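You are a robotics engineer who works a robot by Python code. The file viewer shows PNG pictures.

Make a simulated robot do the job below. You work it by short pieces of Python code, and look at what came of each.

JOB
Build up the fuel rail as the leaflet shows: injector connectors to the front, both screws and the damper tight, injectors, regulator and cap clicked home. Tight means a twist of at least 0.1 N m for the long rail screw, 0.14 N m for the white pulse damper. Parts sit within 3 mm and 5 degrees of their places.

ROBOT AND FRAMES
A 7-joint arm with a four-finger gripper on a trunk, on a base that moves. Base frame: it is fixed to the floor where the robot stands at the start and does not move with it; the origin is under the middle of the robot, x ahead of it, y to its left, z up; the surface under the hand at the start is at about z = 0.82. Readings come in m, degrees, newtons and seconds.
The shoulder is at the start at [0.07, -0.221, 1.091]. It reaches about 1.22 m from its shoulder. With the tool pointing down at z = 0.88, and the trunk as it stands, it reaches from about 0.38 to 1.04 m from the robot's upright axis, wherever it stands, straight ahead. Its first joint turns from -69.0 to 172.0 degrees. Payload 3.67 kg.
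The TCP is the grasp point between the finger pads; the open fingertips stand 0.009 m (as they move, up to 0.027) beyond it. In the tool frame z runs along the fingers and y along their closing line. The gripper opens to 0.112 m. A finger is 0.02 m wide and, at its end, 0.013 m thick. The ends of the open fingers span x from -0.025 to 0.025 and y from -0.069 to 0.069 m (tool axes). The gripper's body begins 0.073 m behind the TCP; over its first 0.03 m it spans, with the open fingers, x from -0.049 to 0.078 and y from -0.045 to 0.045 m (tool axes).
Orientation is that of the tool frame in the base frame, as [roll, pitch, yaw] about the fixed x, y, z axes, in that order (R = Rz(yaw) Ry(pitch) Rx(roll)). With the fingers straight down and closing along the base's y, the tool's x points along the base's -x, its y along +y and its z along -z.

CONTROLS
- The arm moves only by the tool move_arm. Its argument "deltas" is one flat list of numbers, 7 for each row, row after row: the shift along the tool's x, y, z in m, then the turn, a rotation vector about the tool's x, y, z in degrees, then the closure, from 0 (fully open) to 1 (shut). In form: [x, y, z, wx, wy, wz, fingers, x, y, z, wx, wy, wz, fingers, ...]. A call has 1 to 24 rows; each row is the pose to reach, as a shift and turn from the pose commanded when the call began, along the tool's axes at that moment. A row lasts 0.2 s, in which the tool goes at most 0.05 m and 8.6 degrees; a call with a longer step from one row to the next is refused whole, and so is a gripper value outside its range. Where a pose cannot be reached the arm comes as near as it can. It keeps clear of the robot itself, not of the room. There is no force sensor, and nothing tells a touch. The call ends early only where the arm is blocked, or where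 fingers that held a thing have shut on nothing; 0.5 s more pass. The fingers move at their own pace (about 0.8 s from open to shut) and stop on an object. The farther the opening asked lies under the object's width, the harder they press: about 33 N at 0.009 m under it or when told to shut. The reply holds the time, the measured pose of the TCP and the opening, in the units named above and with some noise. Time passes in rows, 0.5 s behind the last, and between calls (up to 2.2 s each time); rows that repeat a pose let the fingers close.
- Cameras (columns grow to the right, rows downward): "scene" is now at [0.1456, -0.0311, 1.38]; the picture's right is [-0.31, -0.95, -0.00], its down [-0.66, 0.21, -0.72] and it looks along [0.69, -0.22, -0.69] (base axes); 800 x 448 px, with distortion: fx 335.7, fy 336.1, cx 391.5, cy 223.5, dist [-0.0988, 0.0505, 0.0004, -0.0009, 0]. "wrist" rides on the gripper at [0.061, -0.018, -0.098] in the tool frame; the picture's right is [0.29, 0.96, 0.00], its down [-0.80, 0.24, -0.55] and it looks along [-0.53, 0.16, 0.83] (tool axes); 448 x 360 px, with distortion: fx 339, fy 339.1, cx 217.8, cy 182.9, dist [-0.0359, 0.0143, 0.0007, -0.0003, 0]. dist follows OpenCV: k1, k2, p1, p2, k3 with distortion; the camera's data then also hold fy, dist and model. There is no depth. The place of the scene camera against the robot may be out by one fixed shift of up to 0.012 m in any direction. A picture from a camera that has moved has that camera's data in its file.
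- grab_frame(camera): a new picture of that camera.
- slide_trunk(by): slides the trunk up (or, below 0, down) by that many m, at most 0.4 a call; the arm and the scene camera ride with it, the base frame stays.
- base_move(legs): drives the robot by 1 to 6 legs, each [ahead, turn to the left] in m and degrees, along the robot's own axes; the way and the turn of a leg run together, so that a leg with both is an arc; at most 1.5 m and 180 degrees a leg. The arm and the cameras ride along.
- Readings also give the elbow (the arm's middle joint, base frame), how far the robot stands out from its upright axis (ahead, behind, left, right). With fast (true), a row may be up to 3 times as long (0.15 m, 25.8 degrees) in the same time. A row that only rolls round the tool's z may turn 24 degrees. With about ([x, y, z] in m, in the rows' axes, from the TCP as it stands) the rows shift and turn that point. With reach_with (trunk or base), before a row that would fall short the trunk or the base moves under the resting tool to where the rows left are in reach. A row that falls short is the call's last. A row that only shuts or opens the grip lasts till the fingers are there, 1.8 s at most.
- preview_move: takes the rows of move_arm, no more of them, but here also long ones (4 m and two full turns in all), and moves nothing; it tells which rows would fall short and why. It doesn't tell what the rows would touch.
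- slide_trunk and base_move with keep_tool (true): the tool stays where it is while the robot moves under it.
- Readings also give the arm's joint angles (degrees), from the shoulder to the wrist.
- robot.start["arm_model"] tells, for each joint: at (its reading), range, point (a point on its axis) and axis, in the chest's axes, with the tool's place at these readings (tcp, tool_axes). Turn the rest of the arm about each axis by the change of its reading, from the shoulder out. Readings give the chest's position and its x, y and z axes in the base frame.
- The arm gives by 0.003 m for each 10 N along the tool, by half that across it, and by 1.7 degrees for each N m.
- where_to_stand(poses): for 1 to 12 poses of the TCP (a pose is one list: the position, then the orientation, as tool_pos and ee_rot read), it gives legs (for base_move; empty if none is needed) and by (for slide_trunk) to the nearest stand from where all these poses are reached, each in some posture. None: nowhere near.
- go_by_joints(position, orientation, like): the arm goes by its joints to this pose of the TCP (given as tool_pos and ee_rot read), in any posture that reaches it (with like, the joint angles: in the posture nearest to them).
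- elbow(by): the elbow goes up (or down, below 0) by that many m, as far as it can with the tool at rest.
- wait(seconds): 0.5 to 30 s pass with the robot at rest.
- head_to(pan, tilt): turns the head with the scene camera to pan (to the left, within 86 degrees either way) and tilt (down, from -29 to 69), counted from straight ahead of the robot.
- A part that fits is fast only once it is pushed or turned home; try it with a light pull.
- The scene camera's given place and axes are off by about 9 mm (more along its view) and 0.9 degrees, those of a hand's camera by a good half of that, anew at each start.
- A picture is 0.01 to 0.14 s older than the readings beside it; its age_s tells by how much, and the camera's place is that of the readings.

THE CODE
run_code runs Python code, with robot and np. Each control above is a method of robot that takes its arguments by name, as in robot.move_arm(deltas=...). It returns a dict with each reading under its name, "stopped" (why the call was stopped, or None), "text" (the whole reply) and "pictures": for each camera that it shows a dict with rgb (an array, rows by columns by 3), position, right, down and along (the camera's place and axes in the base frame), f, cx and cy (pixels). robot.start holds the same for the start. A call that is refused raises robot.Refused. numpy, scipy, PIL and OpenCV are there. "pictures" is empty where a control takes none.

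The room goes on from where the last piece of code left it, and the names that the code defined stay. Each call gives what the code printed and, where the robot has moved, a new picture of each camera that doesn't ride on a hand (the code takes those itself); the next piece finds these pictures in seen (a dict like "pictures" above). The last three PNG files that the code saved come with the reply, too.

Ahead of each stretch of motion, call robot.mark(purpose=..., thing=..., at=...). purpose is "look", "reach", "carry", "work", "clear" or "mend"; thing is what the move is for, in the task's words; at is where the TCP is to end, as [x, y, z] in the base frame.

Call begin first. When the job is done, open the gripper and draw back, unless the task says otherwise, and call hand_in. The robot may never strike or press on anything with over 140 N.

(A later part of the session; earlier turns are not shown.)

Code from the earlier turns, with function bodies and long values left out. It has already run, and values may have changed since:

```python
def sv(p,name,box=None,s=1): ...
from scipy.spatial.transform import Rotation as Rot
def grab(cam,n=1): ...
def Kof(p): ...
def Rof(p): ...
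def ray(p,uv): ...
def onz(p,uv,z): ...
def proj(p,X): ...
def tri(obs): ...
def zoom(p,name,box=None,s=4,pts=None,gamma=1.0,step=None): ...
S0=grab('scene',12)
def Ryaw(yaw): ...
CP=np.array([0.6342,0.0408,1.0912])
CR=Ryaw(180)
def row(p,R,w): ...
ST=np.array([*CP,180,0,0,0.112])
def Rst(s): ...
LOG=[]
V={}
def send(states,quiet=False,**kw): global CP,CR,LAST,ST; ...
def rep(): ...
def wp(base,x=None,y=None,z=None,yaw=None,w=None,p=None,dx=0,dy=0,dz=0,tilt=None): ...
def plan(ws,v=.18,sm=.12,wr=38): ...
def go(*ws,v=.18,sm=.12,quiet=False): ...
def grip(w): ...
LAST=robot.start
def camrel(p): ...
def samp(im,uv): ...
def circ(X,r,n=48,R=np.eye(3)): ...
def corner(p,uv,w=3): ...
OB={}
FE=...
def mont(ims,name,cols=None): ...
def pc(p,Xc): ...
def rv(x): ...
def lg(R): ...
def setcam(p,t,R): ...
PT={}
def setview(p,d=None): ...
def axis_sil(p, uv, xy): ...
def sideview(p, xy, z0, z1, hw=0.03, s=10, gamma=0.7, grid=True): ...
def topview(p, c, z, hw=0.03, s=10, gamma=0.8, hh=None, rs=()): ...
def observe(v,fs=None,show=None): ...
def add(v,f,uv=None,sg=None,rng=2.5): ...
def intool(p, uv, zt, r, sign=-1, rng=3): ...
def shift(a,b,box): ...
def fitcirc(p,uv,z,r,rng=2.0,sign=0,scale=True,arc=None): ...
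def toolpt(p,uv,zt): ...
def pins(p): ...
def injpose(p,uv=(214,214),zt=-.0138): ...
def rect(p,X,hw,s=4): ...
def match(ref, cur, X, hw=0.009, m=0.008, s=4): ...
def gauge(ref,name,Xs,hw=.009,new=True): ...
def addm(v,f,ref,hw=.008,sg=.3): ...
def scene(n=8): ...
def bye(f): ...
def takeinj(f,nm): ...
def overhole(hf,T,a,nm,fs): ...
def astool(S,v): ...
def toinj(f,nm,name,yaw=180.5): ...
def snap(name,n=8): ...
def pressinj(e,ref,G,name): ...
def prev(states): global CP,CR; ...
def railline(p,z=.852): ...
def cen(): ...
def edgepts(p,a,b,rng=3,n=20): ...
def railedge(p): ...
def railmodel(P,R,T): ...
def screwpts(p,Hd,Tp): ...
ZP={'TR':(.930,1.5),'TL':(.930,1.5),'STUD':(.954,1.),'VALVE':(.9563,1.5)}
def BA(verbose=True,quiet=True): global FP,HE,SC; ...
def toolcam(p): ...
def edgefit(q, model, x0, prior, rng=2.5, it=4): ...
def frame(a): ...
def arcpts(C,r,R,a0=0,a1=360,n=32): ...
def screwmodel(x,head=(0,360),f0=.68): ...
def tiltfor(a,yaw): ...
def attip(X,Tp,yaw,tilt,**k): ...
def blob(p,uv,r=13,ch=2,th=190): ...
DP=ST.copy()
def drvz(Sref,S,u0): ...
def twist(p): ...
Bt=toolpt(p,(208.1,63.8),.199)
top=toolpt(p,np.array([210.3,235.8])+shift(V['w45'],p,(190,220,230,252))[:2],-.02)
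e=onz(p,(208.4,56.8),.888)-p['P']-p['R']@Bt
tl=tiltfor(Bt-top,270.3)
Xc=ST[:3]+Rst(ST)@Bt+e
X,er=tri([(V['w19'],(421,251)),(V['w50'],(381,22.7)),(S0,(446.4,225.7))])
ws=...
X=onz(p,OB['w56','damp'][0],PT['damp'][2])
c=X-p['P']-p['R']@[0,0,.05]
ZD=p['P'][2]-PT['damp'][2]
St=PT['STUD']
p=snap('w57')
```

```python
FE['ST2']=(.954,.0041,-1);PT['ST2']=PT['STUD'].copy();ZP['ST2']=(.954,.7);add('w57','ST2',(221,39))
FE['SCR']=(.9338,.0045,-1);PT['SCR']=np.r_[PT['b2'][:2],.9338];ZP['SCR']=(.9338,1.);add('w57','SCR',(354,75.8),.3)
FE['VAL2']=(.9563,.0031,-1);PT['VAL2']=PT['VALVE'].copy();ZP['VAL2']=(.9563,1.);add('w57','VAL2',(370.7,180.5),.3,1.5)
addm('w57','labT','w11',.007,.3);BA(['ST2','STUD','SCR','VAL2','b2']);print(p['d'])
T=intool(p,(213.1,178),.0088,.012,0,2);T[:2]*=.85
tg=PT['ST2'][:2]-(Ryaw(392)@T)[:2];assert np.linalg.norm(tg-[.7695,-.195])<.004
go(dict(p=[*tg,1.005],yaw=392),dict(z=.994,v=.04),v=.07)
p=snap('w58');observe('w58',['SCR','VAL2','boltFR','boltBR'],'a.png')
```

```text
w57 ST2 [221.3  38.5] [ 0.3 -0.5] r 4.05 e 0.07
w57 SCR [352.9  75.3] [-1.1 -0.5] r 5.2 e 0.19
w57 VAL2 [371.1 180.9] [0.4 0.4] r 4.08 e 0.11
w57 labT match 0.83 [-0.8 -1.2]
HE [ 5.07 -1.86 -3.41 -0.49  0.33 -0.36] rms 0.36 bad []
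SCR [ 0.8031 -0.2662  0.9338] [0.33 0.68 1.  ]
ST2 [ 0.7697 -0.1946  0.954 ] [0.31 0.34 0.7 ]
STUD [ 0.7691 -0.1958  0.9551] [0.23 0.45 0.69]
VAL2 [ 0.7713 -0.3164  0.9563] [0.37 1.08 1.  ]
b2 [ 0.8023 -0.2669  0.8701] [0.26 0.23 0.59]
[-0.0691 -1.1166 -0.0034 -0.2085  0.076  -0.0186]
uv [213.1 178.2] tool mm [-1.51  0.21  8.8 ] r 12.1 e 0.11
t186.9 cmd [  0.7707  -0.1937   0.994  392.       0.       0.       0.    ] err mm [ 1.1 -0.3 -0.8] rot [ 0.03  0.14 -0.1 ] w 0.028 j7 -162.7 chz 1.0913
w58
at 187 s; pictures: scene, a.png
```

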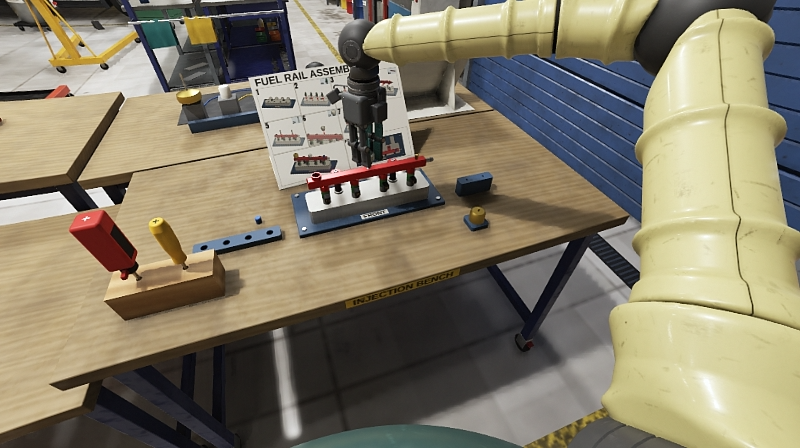

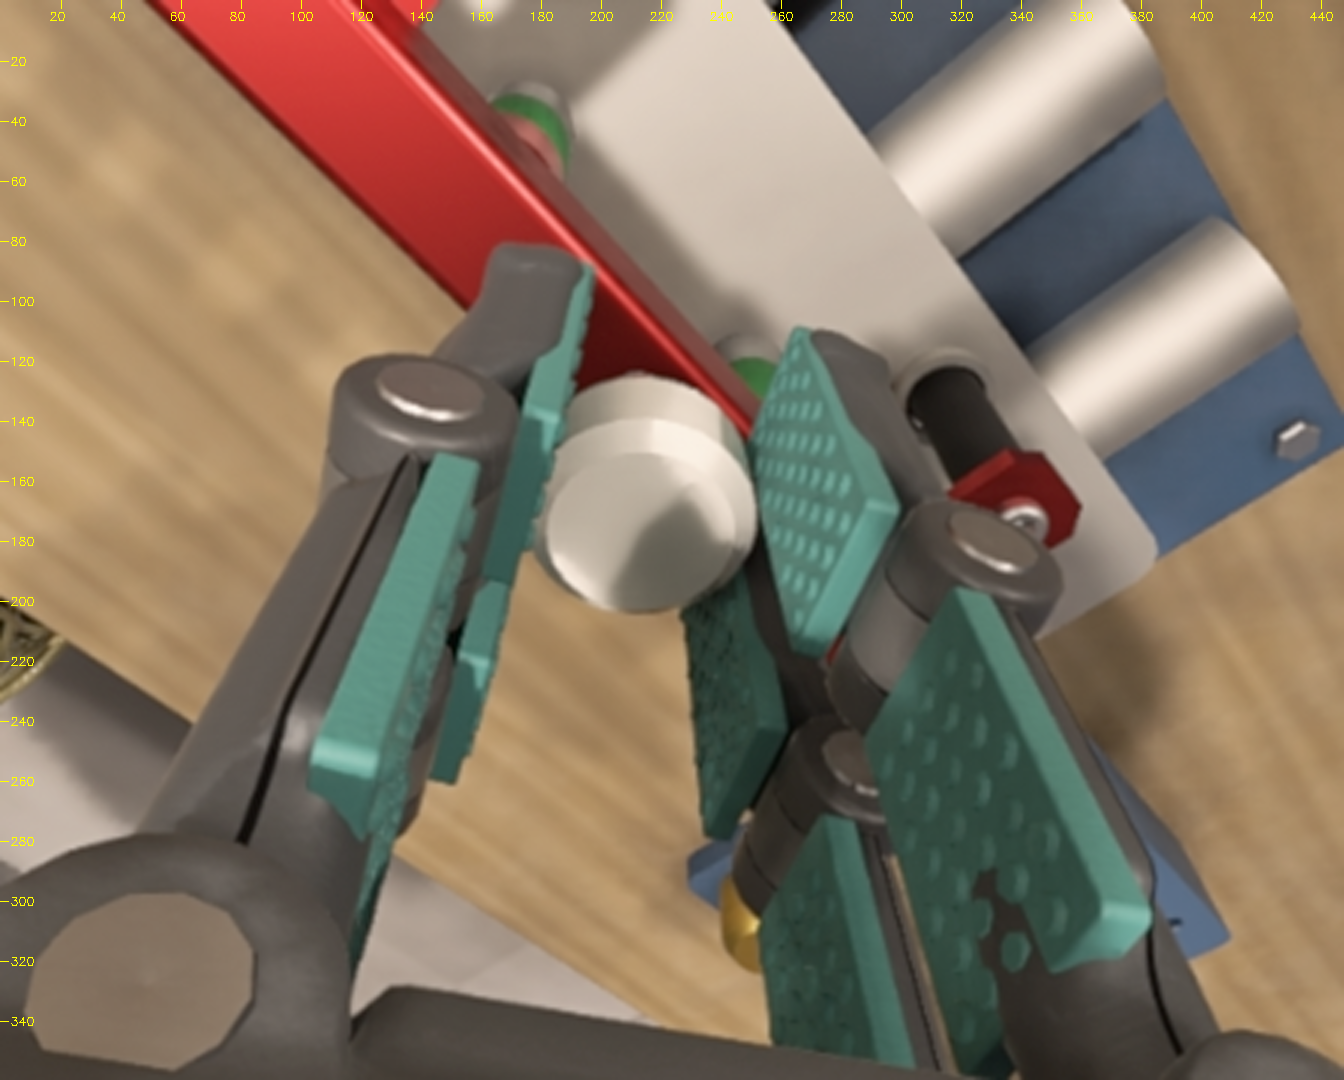

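```python
OB['w58','boltBR']=(np.array([433.0,146.8]),.6);OB['w58','SCR']=(np.array([341.8,174.3]),.6);OB['w57','SCR']=(np.array([354.2,75.9]),.4);OB['w57','VAL2']=(np.array([370.8,180.7]),.5);ZP['ST2']=(.9545,.7)
BA(['ST2','SCR','b2']);print(p['d'],cen())
SX=np.r_[.5*(PT['ST2'][:2]+cen()[:2]),.9545];e=SX-p['P']-p['R']@(T+[0,0,.025]);print(e*1e3)
S=scene();mont([topview(p,SX+[0,.03,0],.9435,.02,12,1,rs=(10,)),sideview(S,SX,.93,.995,.03,8)],'a.png')
assert np.abs(e[:2]).max()<.0025
go(dict(dx=e[0],dy=e[1],z=.9905),dict(z=.981),v=.018)
p=gauge('w58','d1',['boltBR',onz(V['w58'],(352,160),.9295)],.005)
S=scene();mont([sideview(S,SX,.93,.995,.03,8),zoom(p,None,(160,100,270,220),5)],'b.png')
```

```text
HE [ 5.04 -1.86 -3.5  -0.5   0.32 -0.36] rms 0.37 bad []
SCR [ 0.8037 -0.2671  0.933 ] [0.31 0.72 1.02]
ST2 [ 0.7699 -0.1944  0.9545] [0.3  0.32 0.7 ]
b2 [ 0.8024 -0.2669  0.8703] [0.26 0.23 0.58]
[-0.1157 -0.6941 -0.1199  0.009   0.0762 -0.1223] [ 0.7696 -0.1953  0.9252]
[ 0.2     0.4249 -5.5766]
t188.0 cmd [  0.7709  -0.1933   0.981  392.       0.       0.       0.    ] err mm [-1.1 -1.1  3.8] rot [-0.08 -0.05 -0.1 ] w 0.028 j7 -162.4 chz 1.0907
d1 actual [ 0.7699 -0.1977  0.9853] dev [-1.01 -4.4   4.26  0.54  0.06 -0.06] match [0.99, 1.0] rms 3.24
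at 188 s; pictures: scene, a.png, b.png
```

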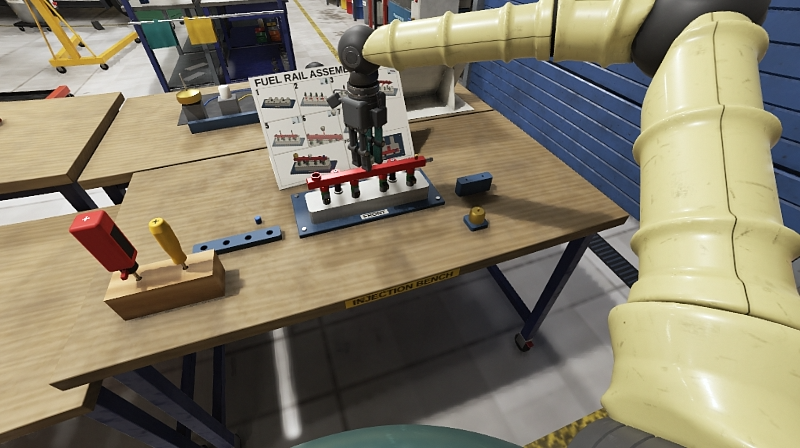

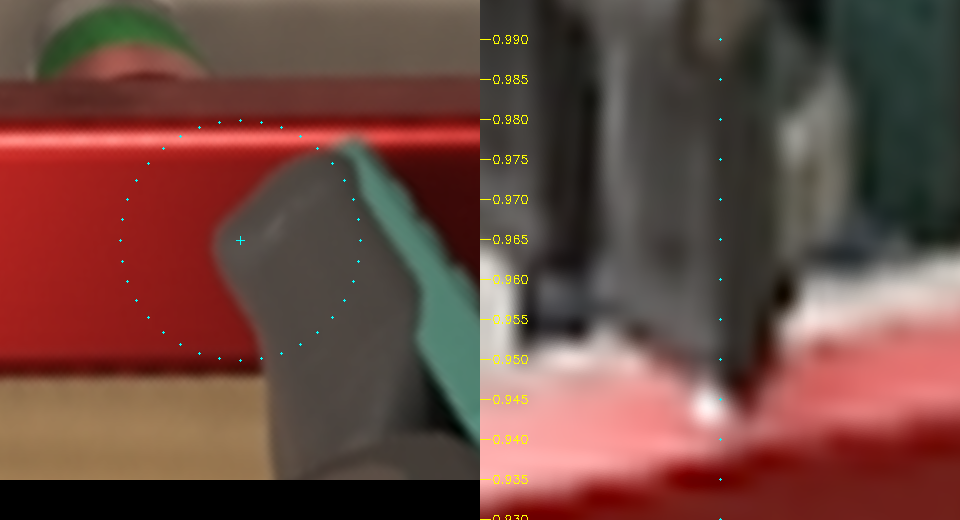

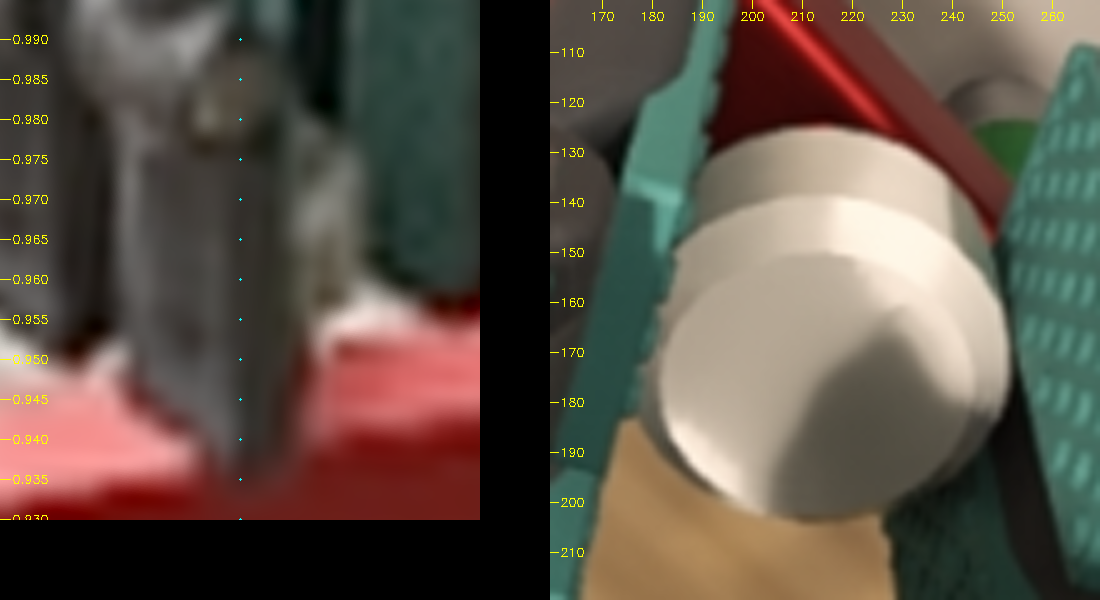

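```python
def roll(deg,w,dz=0,step=15,ab=None):
    # clockwise (from above) for deg>0, about the held part's axis
    global ST,CP,CR,LAST
    ab=np.array([T[0],T[1],0]) if ab is None else np.array(ab,float)
    n=int(np.ceil(abs(deg)/step));assert n<=24
    d=[float(x) for i in range(1,n+1) for x in(0,0,-dz*i/n,0,0,deg*i/n,1-w/.112)]
    r=robot.move_arm(deltas=d,about=[float(x) for x in ab])
    A=ST[:3]+Rst(ST)@ab;s=wp(ST,yaw=ST[3]-deg,w=w);s[:3]=A-Rst(s)@ab+[0,0,dz];ST=s;CP=ST[:3].copy();CR=Rst(ST);LAST=r
    LOG.append((ST.copy(),{k:v for k,v in r.items() if k!='pictures'}))
    if r['stopped']:print('STOPPED',r['text']);raise RuntimeError('stopped')
    rep()
robot.mark(purpose='work',thing='pulse damper',at=[*SX[:2],0.978])
try: roll(120,.0235)
except robot.Refused as ex: print(ex);roll(120,.0235,step=8.4)
p=snap('d2',3);S=scene(3);mont([sideview(S,SX,.93,.995,.03,8),zoom(p,None,(160,100,270,220),5)],'b.png')
```

```text
t190.2 cmd [  0.7701  -0.1954   0.981  272.       0.       0.       0.0235] err mm [-0.2 -0.6  3.2] rot [0.3  0.11 0.1 ] w 0.028 j7 -48.0 chz 1.0916
at 190 s; pictures: scene, b.png
```

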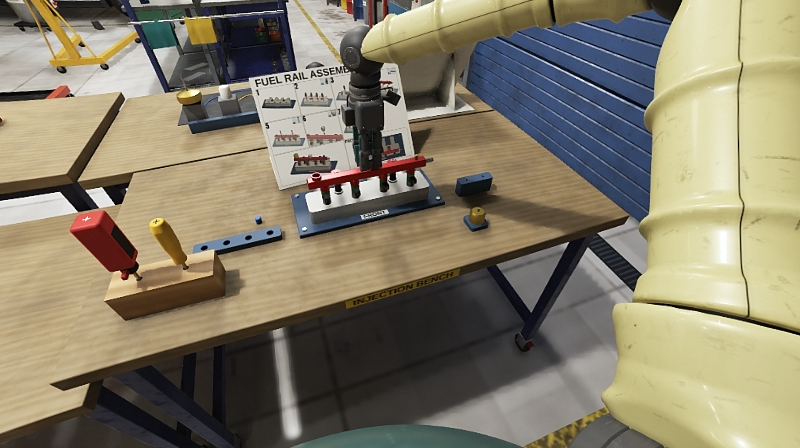

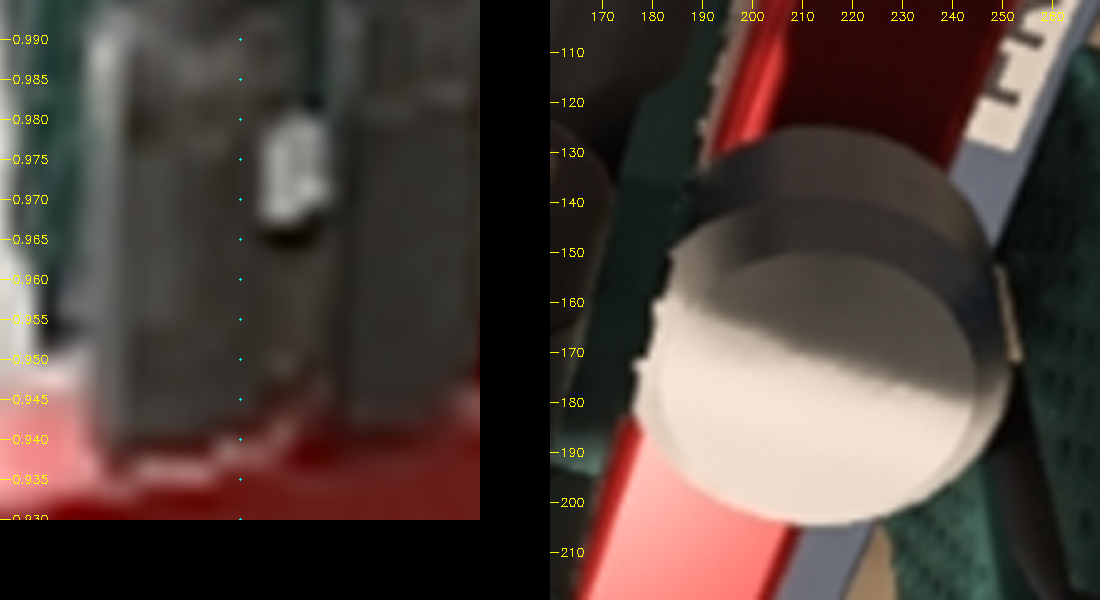

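```python
roll(100,.0235,-.0005)
p=snap('d3',3);S=scene(6);mont([sideview(S,SX,.93,.995,.03,10),sideview(p,SX,.93,.995,.03,10)],'b.png');print(twist(p),LAST['joints allow a turn about the tool\'s z of'])
```

```text
t191.9 cmd [  0.7686  -0.1941   0.9805 172.       0.       0.       0.0235] err mm [ 0.8 -0.3  2.4] rot [ 0.09 -0.11  0.3 ] w 0.0273 j7 40.8 chz 1.0913
[ 0.1  -0.24  0.11] [180.0, -230.0]
at 192 s; pictures: scene, b.png
```

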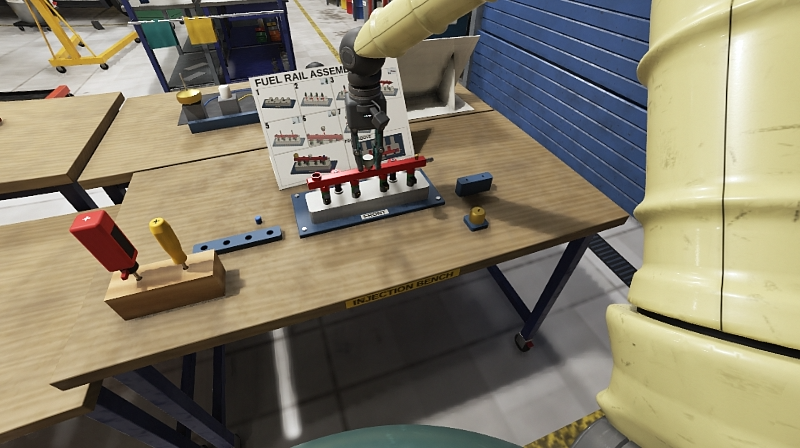

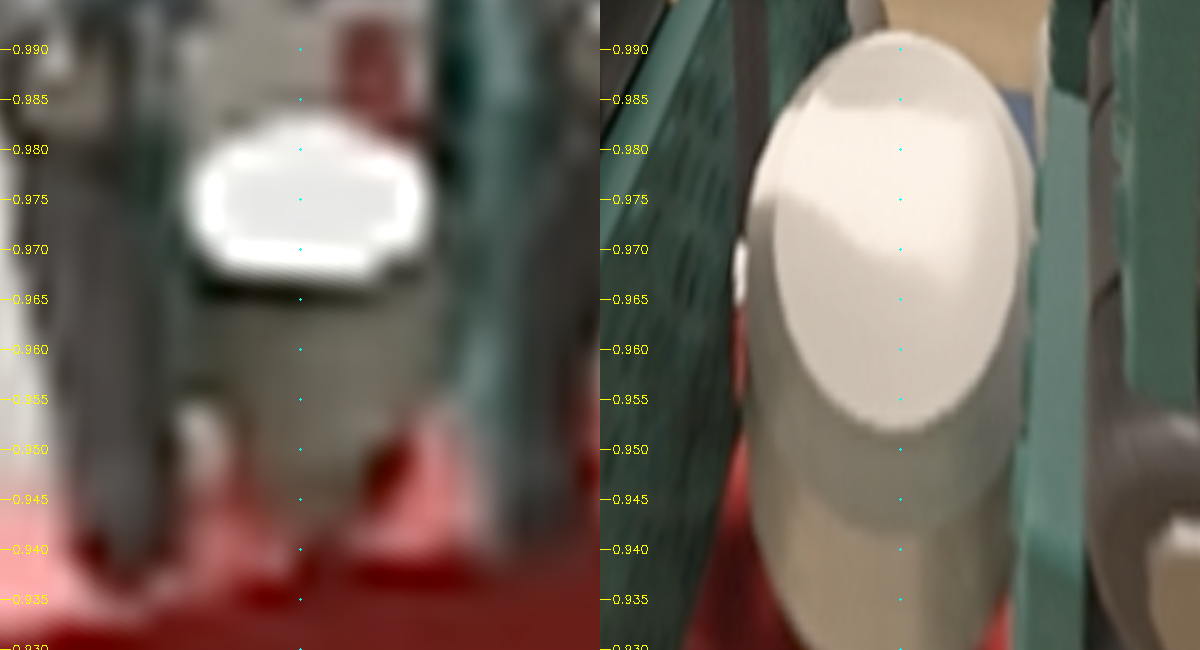

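```python
roll(130,.0235,-.0007,step=18);print(LAST['joint angles'],LAST['joints allow a turn about the tool\'s z of'])
p=snap('d4',3);print(twist(p));zoom(p,'a.png',None,2);
```

```text
t194.1 cmd [ 0.7707 -0.1931  0.9798 42.      0.      0.      0.0235] err mm [-0.8 -0.8  1.1] rot [ 0.07  0.07 -0.1 ] w 0.0273 j7 138.5 chz 1.091
[145.9, -2.5, 0.7, 98.3, 2.4, -47.6, 138.5] [50.0, -360.0]
[ 0.1   0.03 -0.18]
at 194 s; pictures: scene, a.png
```

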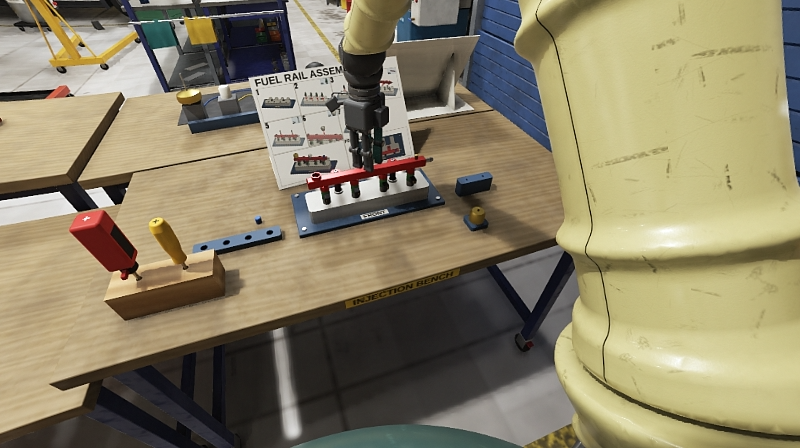

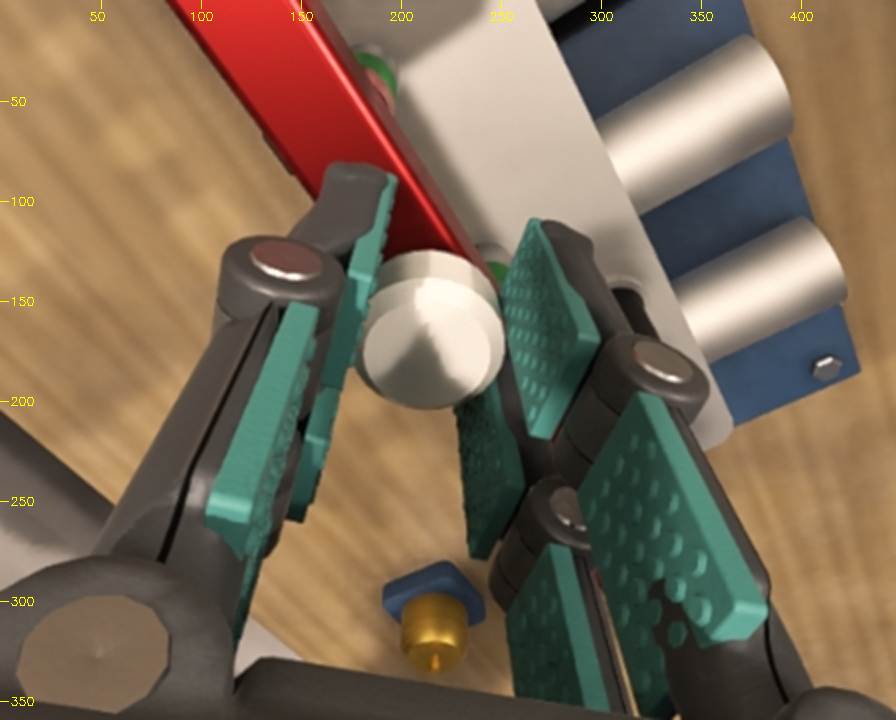

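```python
send([wp(ST,z=.981,w=.046)])
roll(-340,.046,0,step=23)
p=snap('d5',3);intool(p,proj(p,p['P']+p['R']@T),.0088,.012,0,3)
grip(.0235)
roll(200,.0235,-.0028,step=18)
p=snap('d6',3);print(twist(p));S=scene(6);mont([sideview(S,SX,.93,.995,.03,10),sideview(p,SX,.93,.995,.03,10)],'b.png')
```

```text
t194.9 cmd [ 0.7707 -0.1931  0.981  42.      0.      0.      0.046 ] err mm [ 0.6 -1.3 -0.1] rot [ 0.07  0.07 -0.2 ] w 0.0455 j7 138.5 chz 1.0909
t198.4 cmd [  0.771   -0.1935   0.981  382.       0.       0.       0.046 ] err mm [ 1.4 -0.5  1. ] rot [-0.06 -0.13 -0.  ] w 0.0455 j7 -152.6 chz 1.0901
uv [210.6 181.4] tool mm [-3.31 -0.23  8.79] r 12.29 e 0.09
t199.2 cmd [  0.771   -0.1935   0.981  382.       0.       0.       0.0235] err mm [-0.2 -0.2  0.8] rot [ 0.04 -0.09 -0.1 ] w 0.028 j7 -152.5 chz 1.0901
t202.1 cmd [  0.7686  -0.1944   0.9782 182.       0.       0.       0.0235] err mm [ 0.4 -0.6  1.9] rot [ 0.31 -0.29 -0.3 ] w 0.0275 j7 33.7 chz 1.0905
[ 0.22 -0.19 -0.31]
at 202 s; pictures: scene, b.png
```

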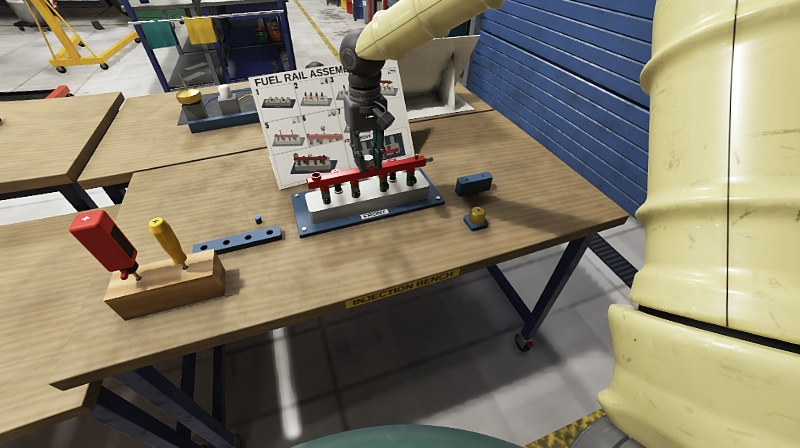

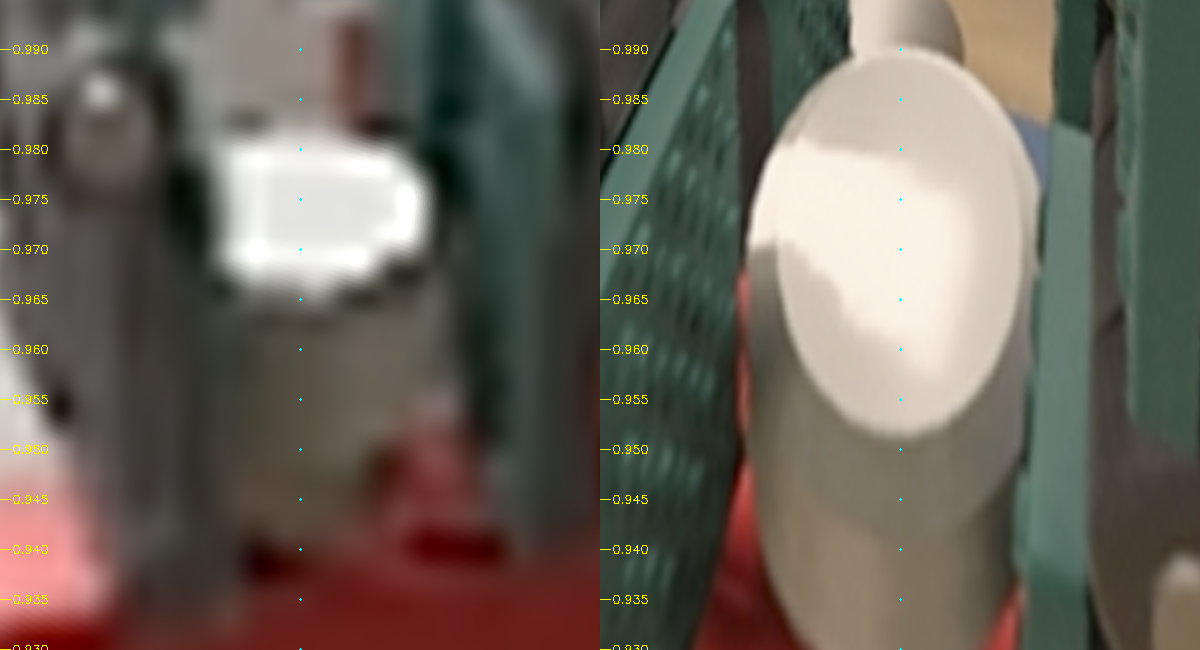

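```python
def tw(nm):
    p=snap(nm,2);a=lg(Rot.from_euler('xyz',LAST['ee_rot'],degrees=True).as_matrix()@CR.T)[2];b=twist(p)[2];print('  twist',round(a,2),b);return .5*(a+b)
def rewind():
    z=ST[2]+.0012;send([wp(ST,z=z,w=.046)]);roll(ST[3]-382,.046,0,step=23);grip(.0235)
roll(150,.0235,-.0005,step=18);t_=tw('d7')
if t_<.4:
    rewind();roll(200,.0235,-.0022,step=18);t_=tw('d8');p=V['d8'];S=scene(6);mont([sideview(S,SX,.93,.995,.03,10),sideview(p,SX,.93,.995,.03,10)],'b.png')
```

```text
t204.3 cmd [ 0.7709 -0.1933  0.9777 32.      0.      0.      0.0235] err mm [-0.6 -0.6  1.9] rot [ 0.03  0.14 -0.2 ] w 0.0275 j7 147.2 chz 1.0914
  twist -0.2 -0.12
t204.9 cmd [ 0.7709 -0.1933  0.9789 32.      0.      0.      0.046 ] err mm [-0.2 -0.2 -0.4] rot [-0.11  0.17  0.1 ] w 0.0455 j7 146.9 chz 1.0914
t208.7 cmd [  0.771   -0.1935   0.9789 382.       0.       0.       0.046 ] err mm [ 0.4 -0.8  1.4] rot [-0.06 -0.13 -0.  ] w 0.0455 j7 -152.4 chz 1.0913
t209.4 cmd [  0.771   -0.1935   0.9789 382.       0.       0.       0.0235] err mm [ 0.4 -1.1  0.9] rot [-0.06 -0.13  0.1 ] w 0.0281 j7 -152.5 chz 1.0913
t212.2 cmd [  0.7686  -0.1944   0.9767 182.       0.       0.       0.0235] err mm [-1.  -0.4  3.2] rot [ 0.  -0.1 -0.3] w 0.0279 j7 34.5 chz 1.0919
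  twist -0.3 -0.39
at 212 s; pictures: scene, b.png
```

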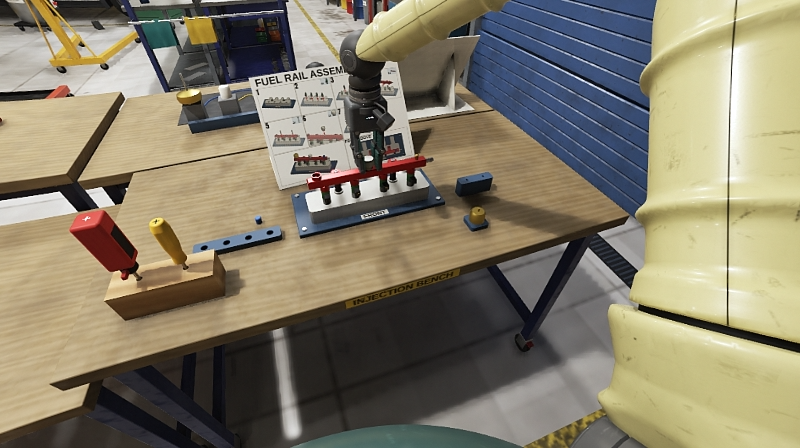

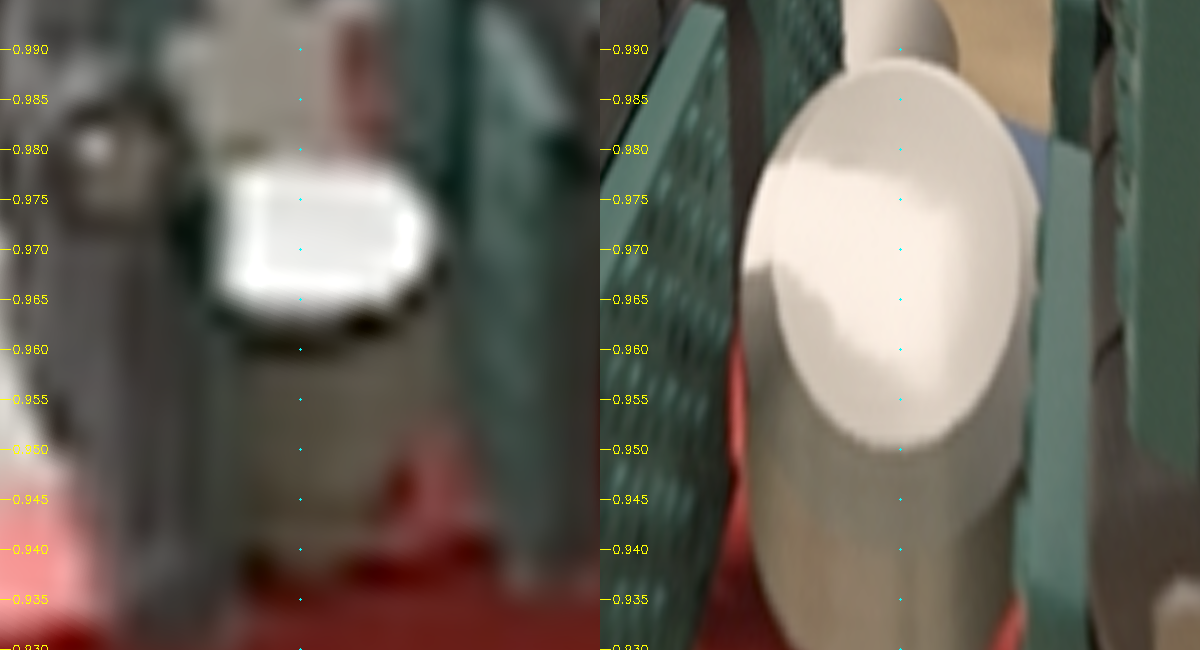

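```python
Sd8=S
roll(150,.0235,-.0005,step=18);t_=tw('d9')
```

```text
t214.4 cmd [ 0.7709 -0.1933  0.9762 32.      0.      0.      0.0235] err mm [-0.  -2.1  1.2] rot [ 0.08  0.05 -0.3 ] w 0.0279 j7 148.5 chz 1.0914
  twist -0.3 -0.29
at 214 s; pictures: scene
```

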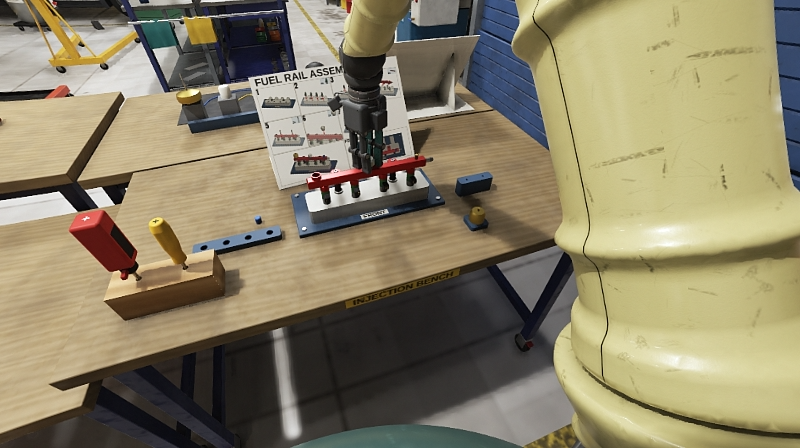

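```python
rewind();roll(200,.0235,-.0022,step=18);t_=tw('d10');p=V['d10'];S=scene(6)
mont([sideview(Sd8,SX,.93,.995,.03,10),sideview(S,SX,.93,.995,.03,10),sideview(p,SX,.93,.995,.03,10)],'b.png')
mont([zoom(V[v],None,None,2) for v in('d8','d10')],'a.png')
```

```text
t215.1 cmd [ 0.7709 -0.1933  0.9774 32.      0.      0.      0.046 ] err mm [ 0.3 -0.4  0.4] rot [0.31 0.07 0.1 ] w 0.0465 j7 148.2 chz 1.0914
t219.0 cmd [  0.771   -0.1935   0.9774 382.       0.       0.       0.046 ] err mm [ 0.3 -0.4  0. ] rot [-0.28 -0.11  0.1 ] w 0.0465 j7 -152.3 chz 1.0914
t219.5 cmd [  0.771   -0.1935   0.9774 382.       0.       0.       0.0235] err mm [-0.5 -1.1  0.1] rot [ 0.04 -0.09  0.2 ] w 0.0284 j7 -152.5 chz 1.0914
t222.4 cmd [  0.7686  -0.1944   0.9752 182.       0.       0.       0.0235] err mm [ 1.1  0.6 -0. ] rot [ 0.11 -0.3  -0.1 ] w 0.0275 j7 34.7 chz 1.0907
  twist -0.1 -0.15
at 222 s; pictures: scene, b.png, a.png
```

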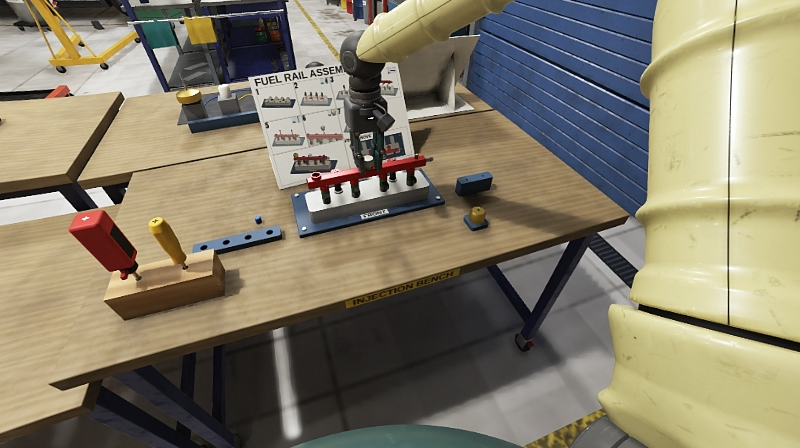

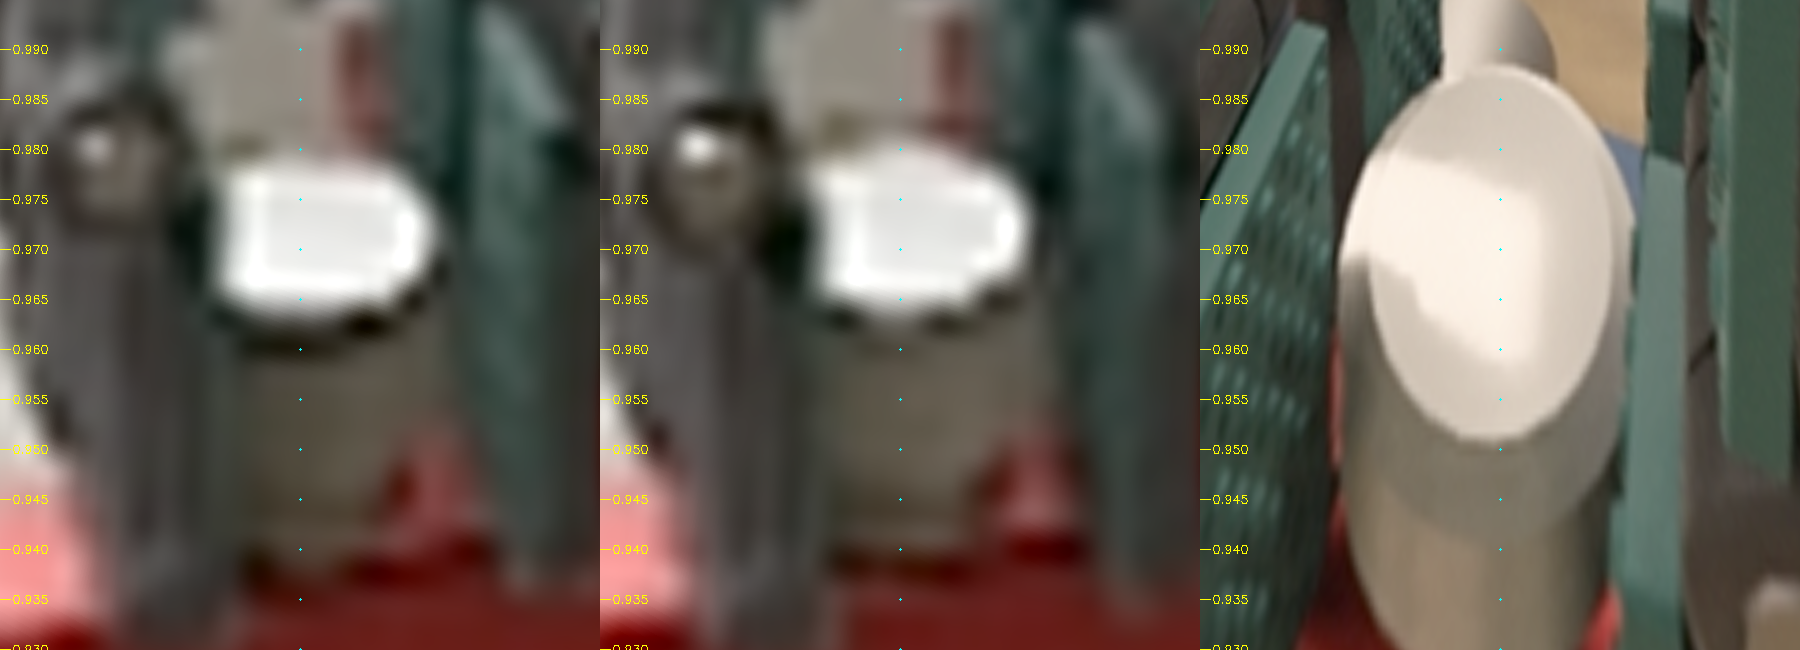

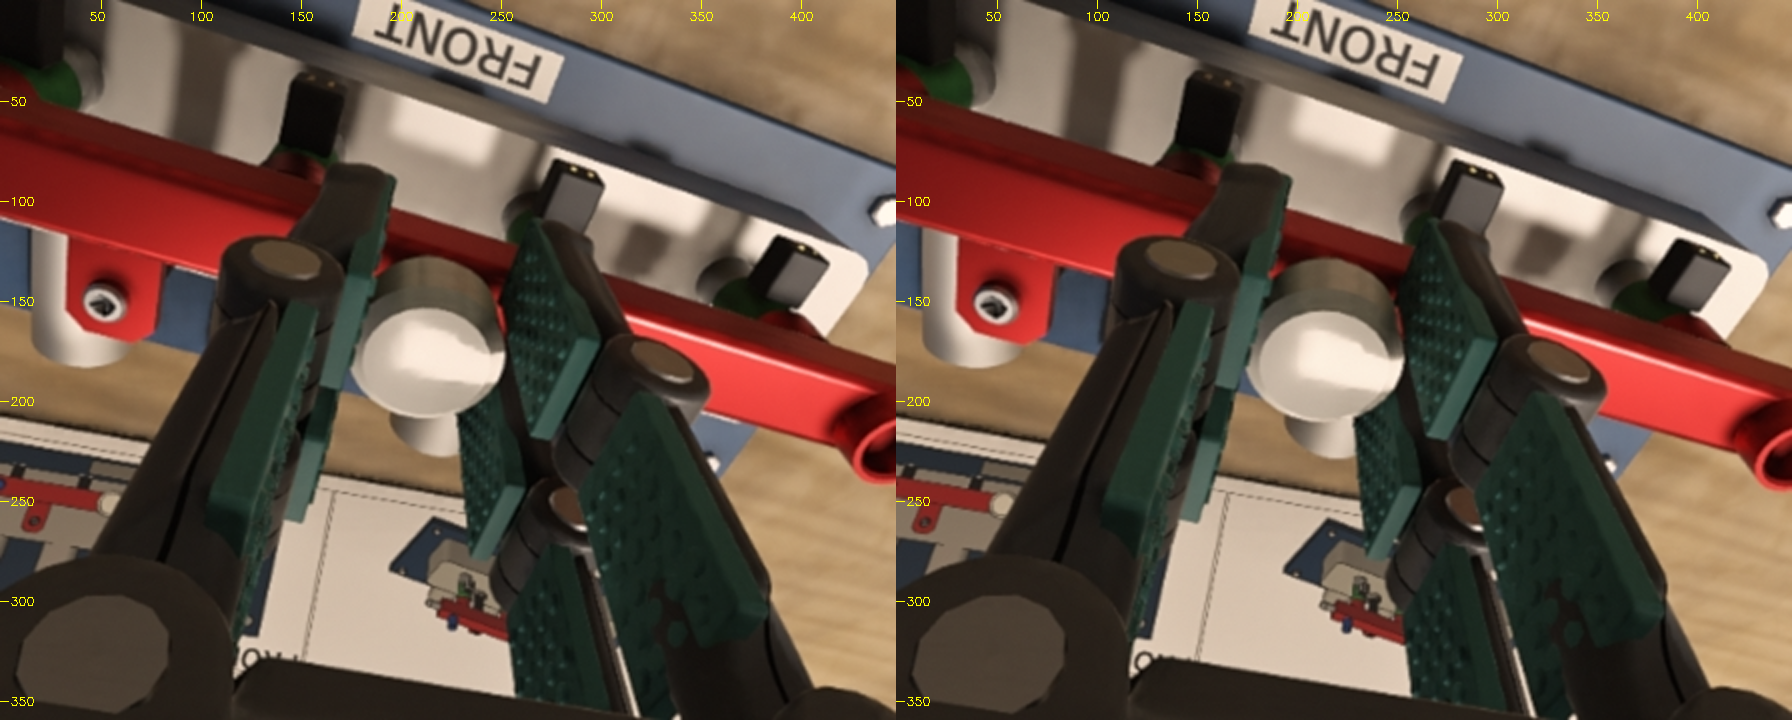

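```python
ref=V['d8'];addm('d8','labF','w11',.0075,.25);addm('d8','labT','w11',.0075,.25);add('d8','SCR',(51,152),.3);V['d8']['loose']=4;BA(['SCR'])
GG=['labF','labT',onz(ref,OB['d8','SCR'][0],PT['SCR'][2]),onz(ref,(394,138),.9025)]
def damph(v):
    p=gauge('d8',v,GG,.0055,False) if v!='d8' else V[v]
    u,rr,e_=fitcirc(p,(213.5,180),.971,.0121,rng=3.5,sign=0);r_,z=axis_sil(p,u,SX);u,rr,e_=fitcirc(p,u,z,.0121,rng=1.5,sign=0);print('   ',v,u.round(2),axis_sil(p,u,SX),round(rr*1e3,2),round(e_,2))
for v in('d3','d6','d8','d10'):damph(v)
```

```text
d8 labF match 0.99 [ 0.4 -0.7]
d8 labT match 1.0 [ 0.2 -0.8]
d8 SCR [ 50.9 152.4] [-0.1  0.4] r 4.49 e 0.08
HE [ 5.01 -1.83 -3.54 -0.49  0.32 -0.36] rms 0.36 bad []
SCR [ 0.8038 -0.2676  0.9328] [0.3  0.34 0.66]
d3 actual [ 0.7688 -0.1946  0.9841] dev [ 0.2  -0.44  3.62  0.06 -0.16  0.25] match [0.99, 1.0, 0.98, 1.0] rms 0.66
    d3 [213.01 178.6 ] (0.2, 0.9769) 12.42 0.49
d6 actual [ 0.7687 -0.1949  0.9808] dev [ 0.02 -0.5   2.62  0.23 -0.18 -0.27] match [1.0, 1.0, 0.98, 1.0] rms 0.43
    d6 [213.17 180.55] (0.1, 0.9747) 12.09 0.11
    d8 [212.73 181.7 ] (0.2, 0.9732) 12.09 0.09
d10 actual [ 0.7687 -0.1947  0.9764] dev [ 0.11 -0.38  1.25  0.11 -0.33 -0.1 ] match [1.0, 1.0, 0.99, 1.0] rms 0.73
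    d10 [213.58 183.5 ] (0.4, 0.9725) 12.08 0.11
at 222 s; pictures: none, as the robot has not moved
```

```python
grip(0);roll(24,0,0,step=6);t_=tw('d11');p=V['d11'];zoom(p,'a.png',None,2)
GG=GG[:3];damph('d11')
```

```text
t222.9 cmd [  0.7686  -0.1944   0.9752 182.       0.       0.       0.    ] err mm [ 1.   0.7 -0. ] rot [ 0.11 -0.3  -0.3 ] w 0.0275 j7 34.9 chz 1.0907
t224.1 cmd [  0.7687  -0.1938   0.9752 158.       0.       0.       0.    ] err mm [ 1.3  0.2 -0. ] rot [ 0.11 -0.26  1.2 ] w 0.0275 j7 53.8 chz 1.0918
  twist 1.2 1.07
d11 actual [ 0.7692 -0.1946  0.9757] dev [ 0.51 -0.81  0.5   0.04 -0.3   1.15] match [0.99, 0.99, 0.59] rms 0.71
    d11 [213.48 182.64] (0.1, 0.9717) 12.12 0.18
at 224 s; pictures: scene, a.png
```

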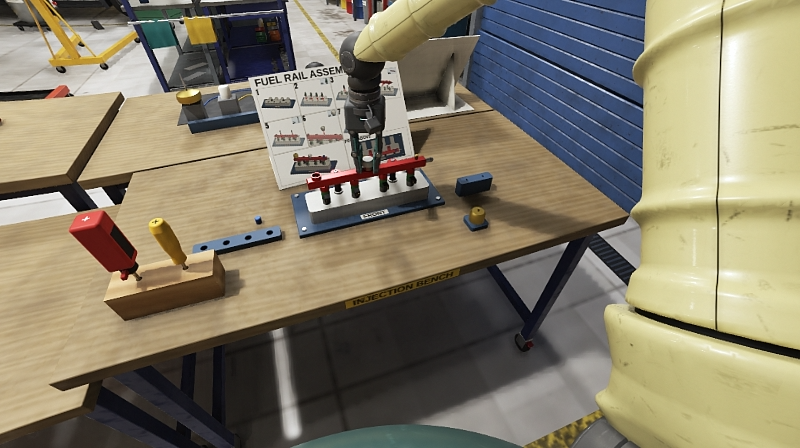

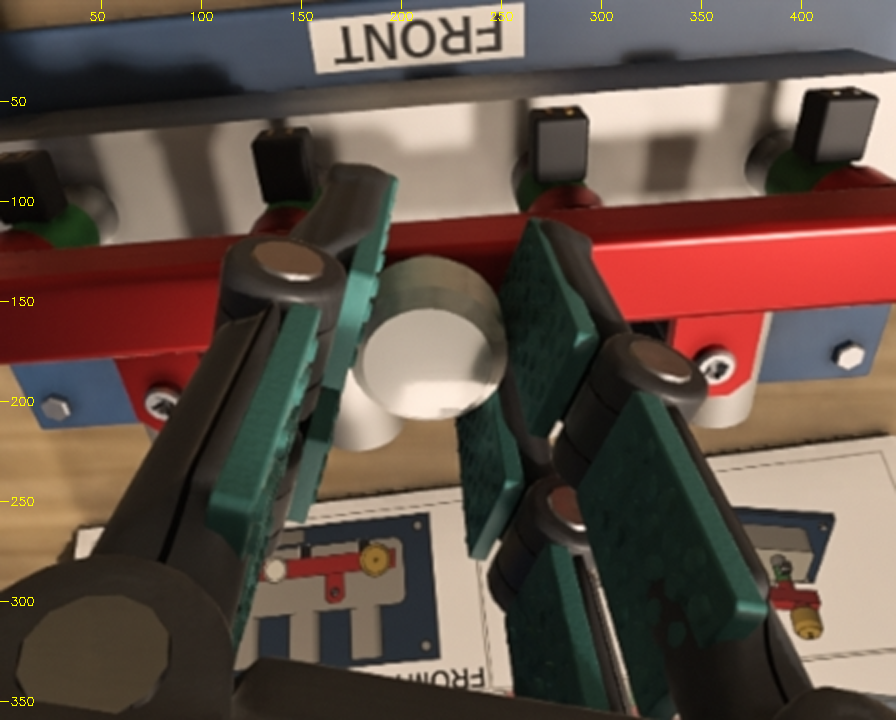

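```python
FE['reg']=(.863,.0145,0);X,er=tri([(V['w56'],(393.3,156.5)),(V['w18'],(416.7,250.2))]);print(X,er);PT['reg']=X
add('w56','reg',(393.3,156.5),.4);add('w18','reg',(416.7,250.2),.3);OB['w37','cap']=(np.array([430.5,122.8]),.5);OB['w23','cap']=(np.array([433.3,152.7]),.5);BA(['reg','cap'])
X=PT['reg'];mont([sideview(q,X,.805,.885,.03,8) for q in(V['w56'],V['w18'],V['d4'],S0)],'a.png')
mont([sideview(V[v],PT['cap'],.805,.85,.015,12) for v in('w4','w6','w10','w37')],'b.png')
mont([sideview(V['w57'],PT['VAL2'],.93,.97,.015,12),sideview(V['w26'],onz(V['w26'],(157.7,309.7),.863),.84,.88,.02,12)],'c.png');print(onz(V['w26'],(157.7,309.7),.863)-PT['stud'])
```

```text
[ 0.6327 -0.4261  0.8599] [array([-0.9,  0.7]), array([-0.7,  0.3])]
w56 reg [394.2 158.5] [0.9 2. ] r 15.08 e 0.14
w18 reg [416.3 251. ] [-0.4  0.8] r 15.18 e 0.07
HE [ 5.02 -1.8  -3.51 -0.48  0.32 -0.36] rms 0.38 bad []
cap [0.8099 0.0853 0.8358] [0.31 0.24 0.63]
reg [ 0.6325 -0.4267  0.8606] [0.37 0.45 0.64]
[ 0.0023 -0.1215  0.0008]
at 224 s; pictures: a.png, b.png, c.png
```

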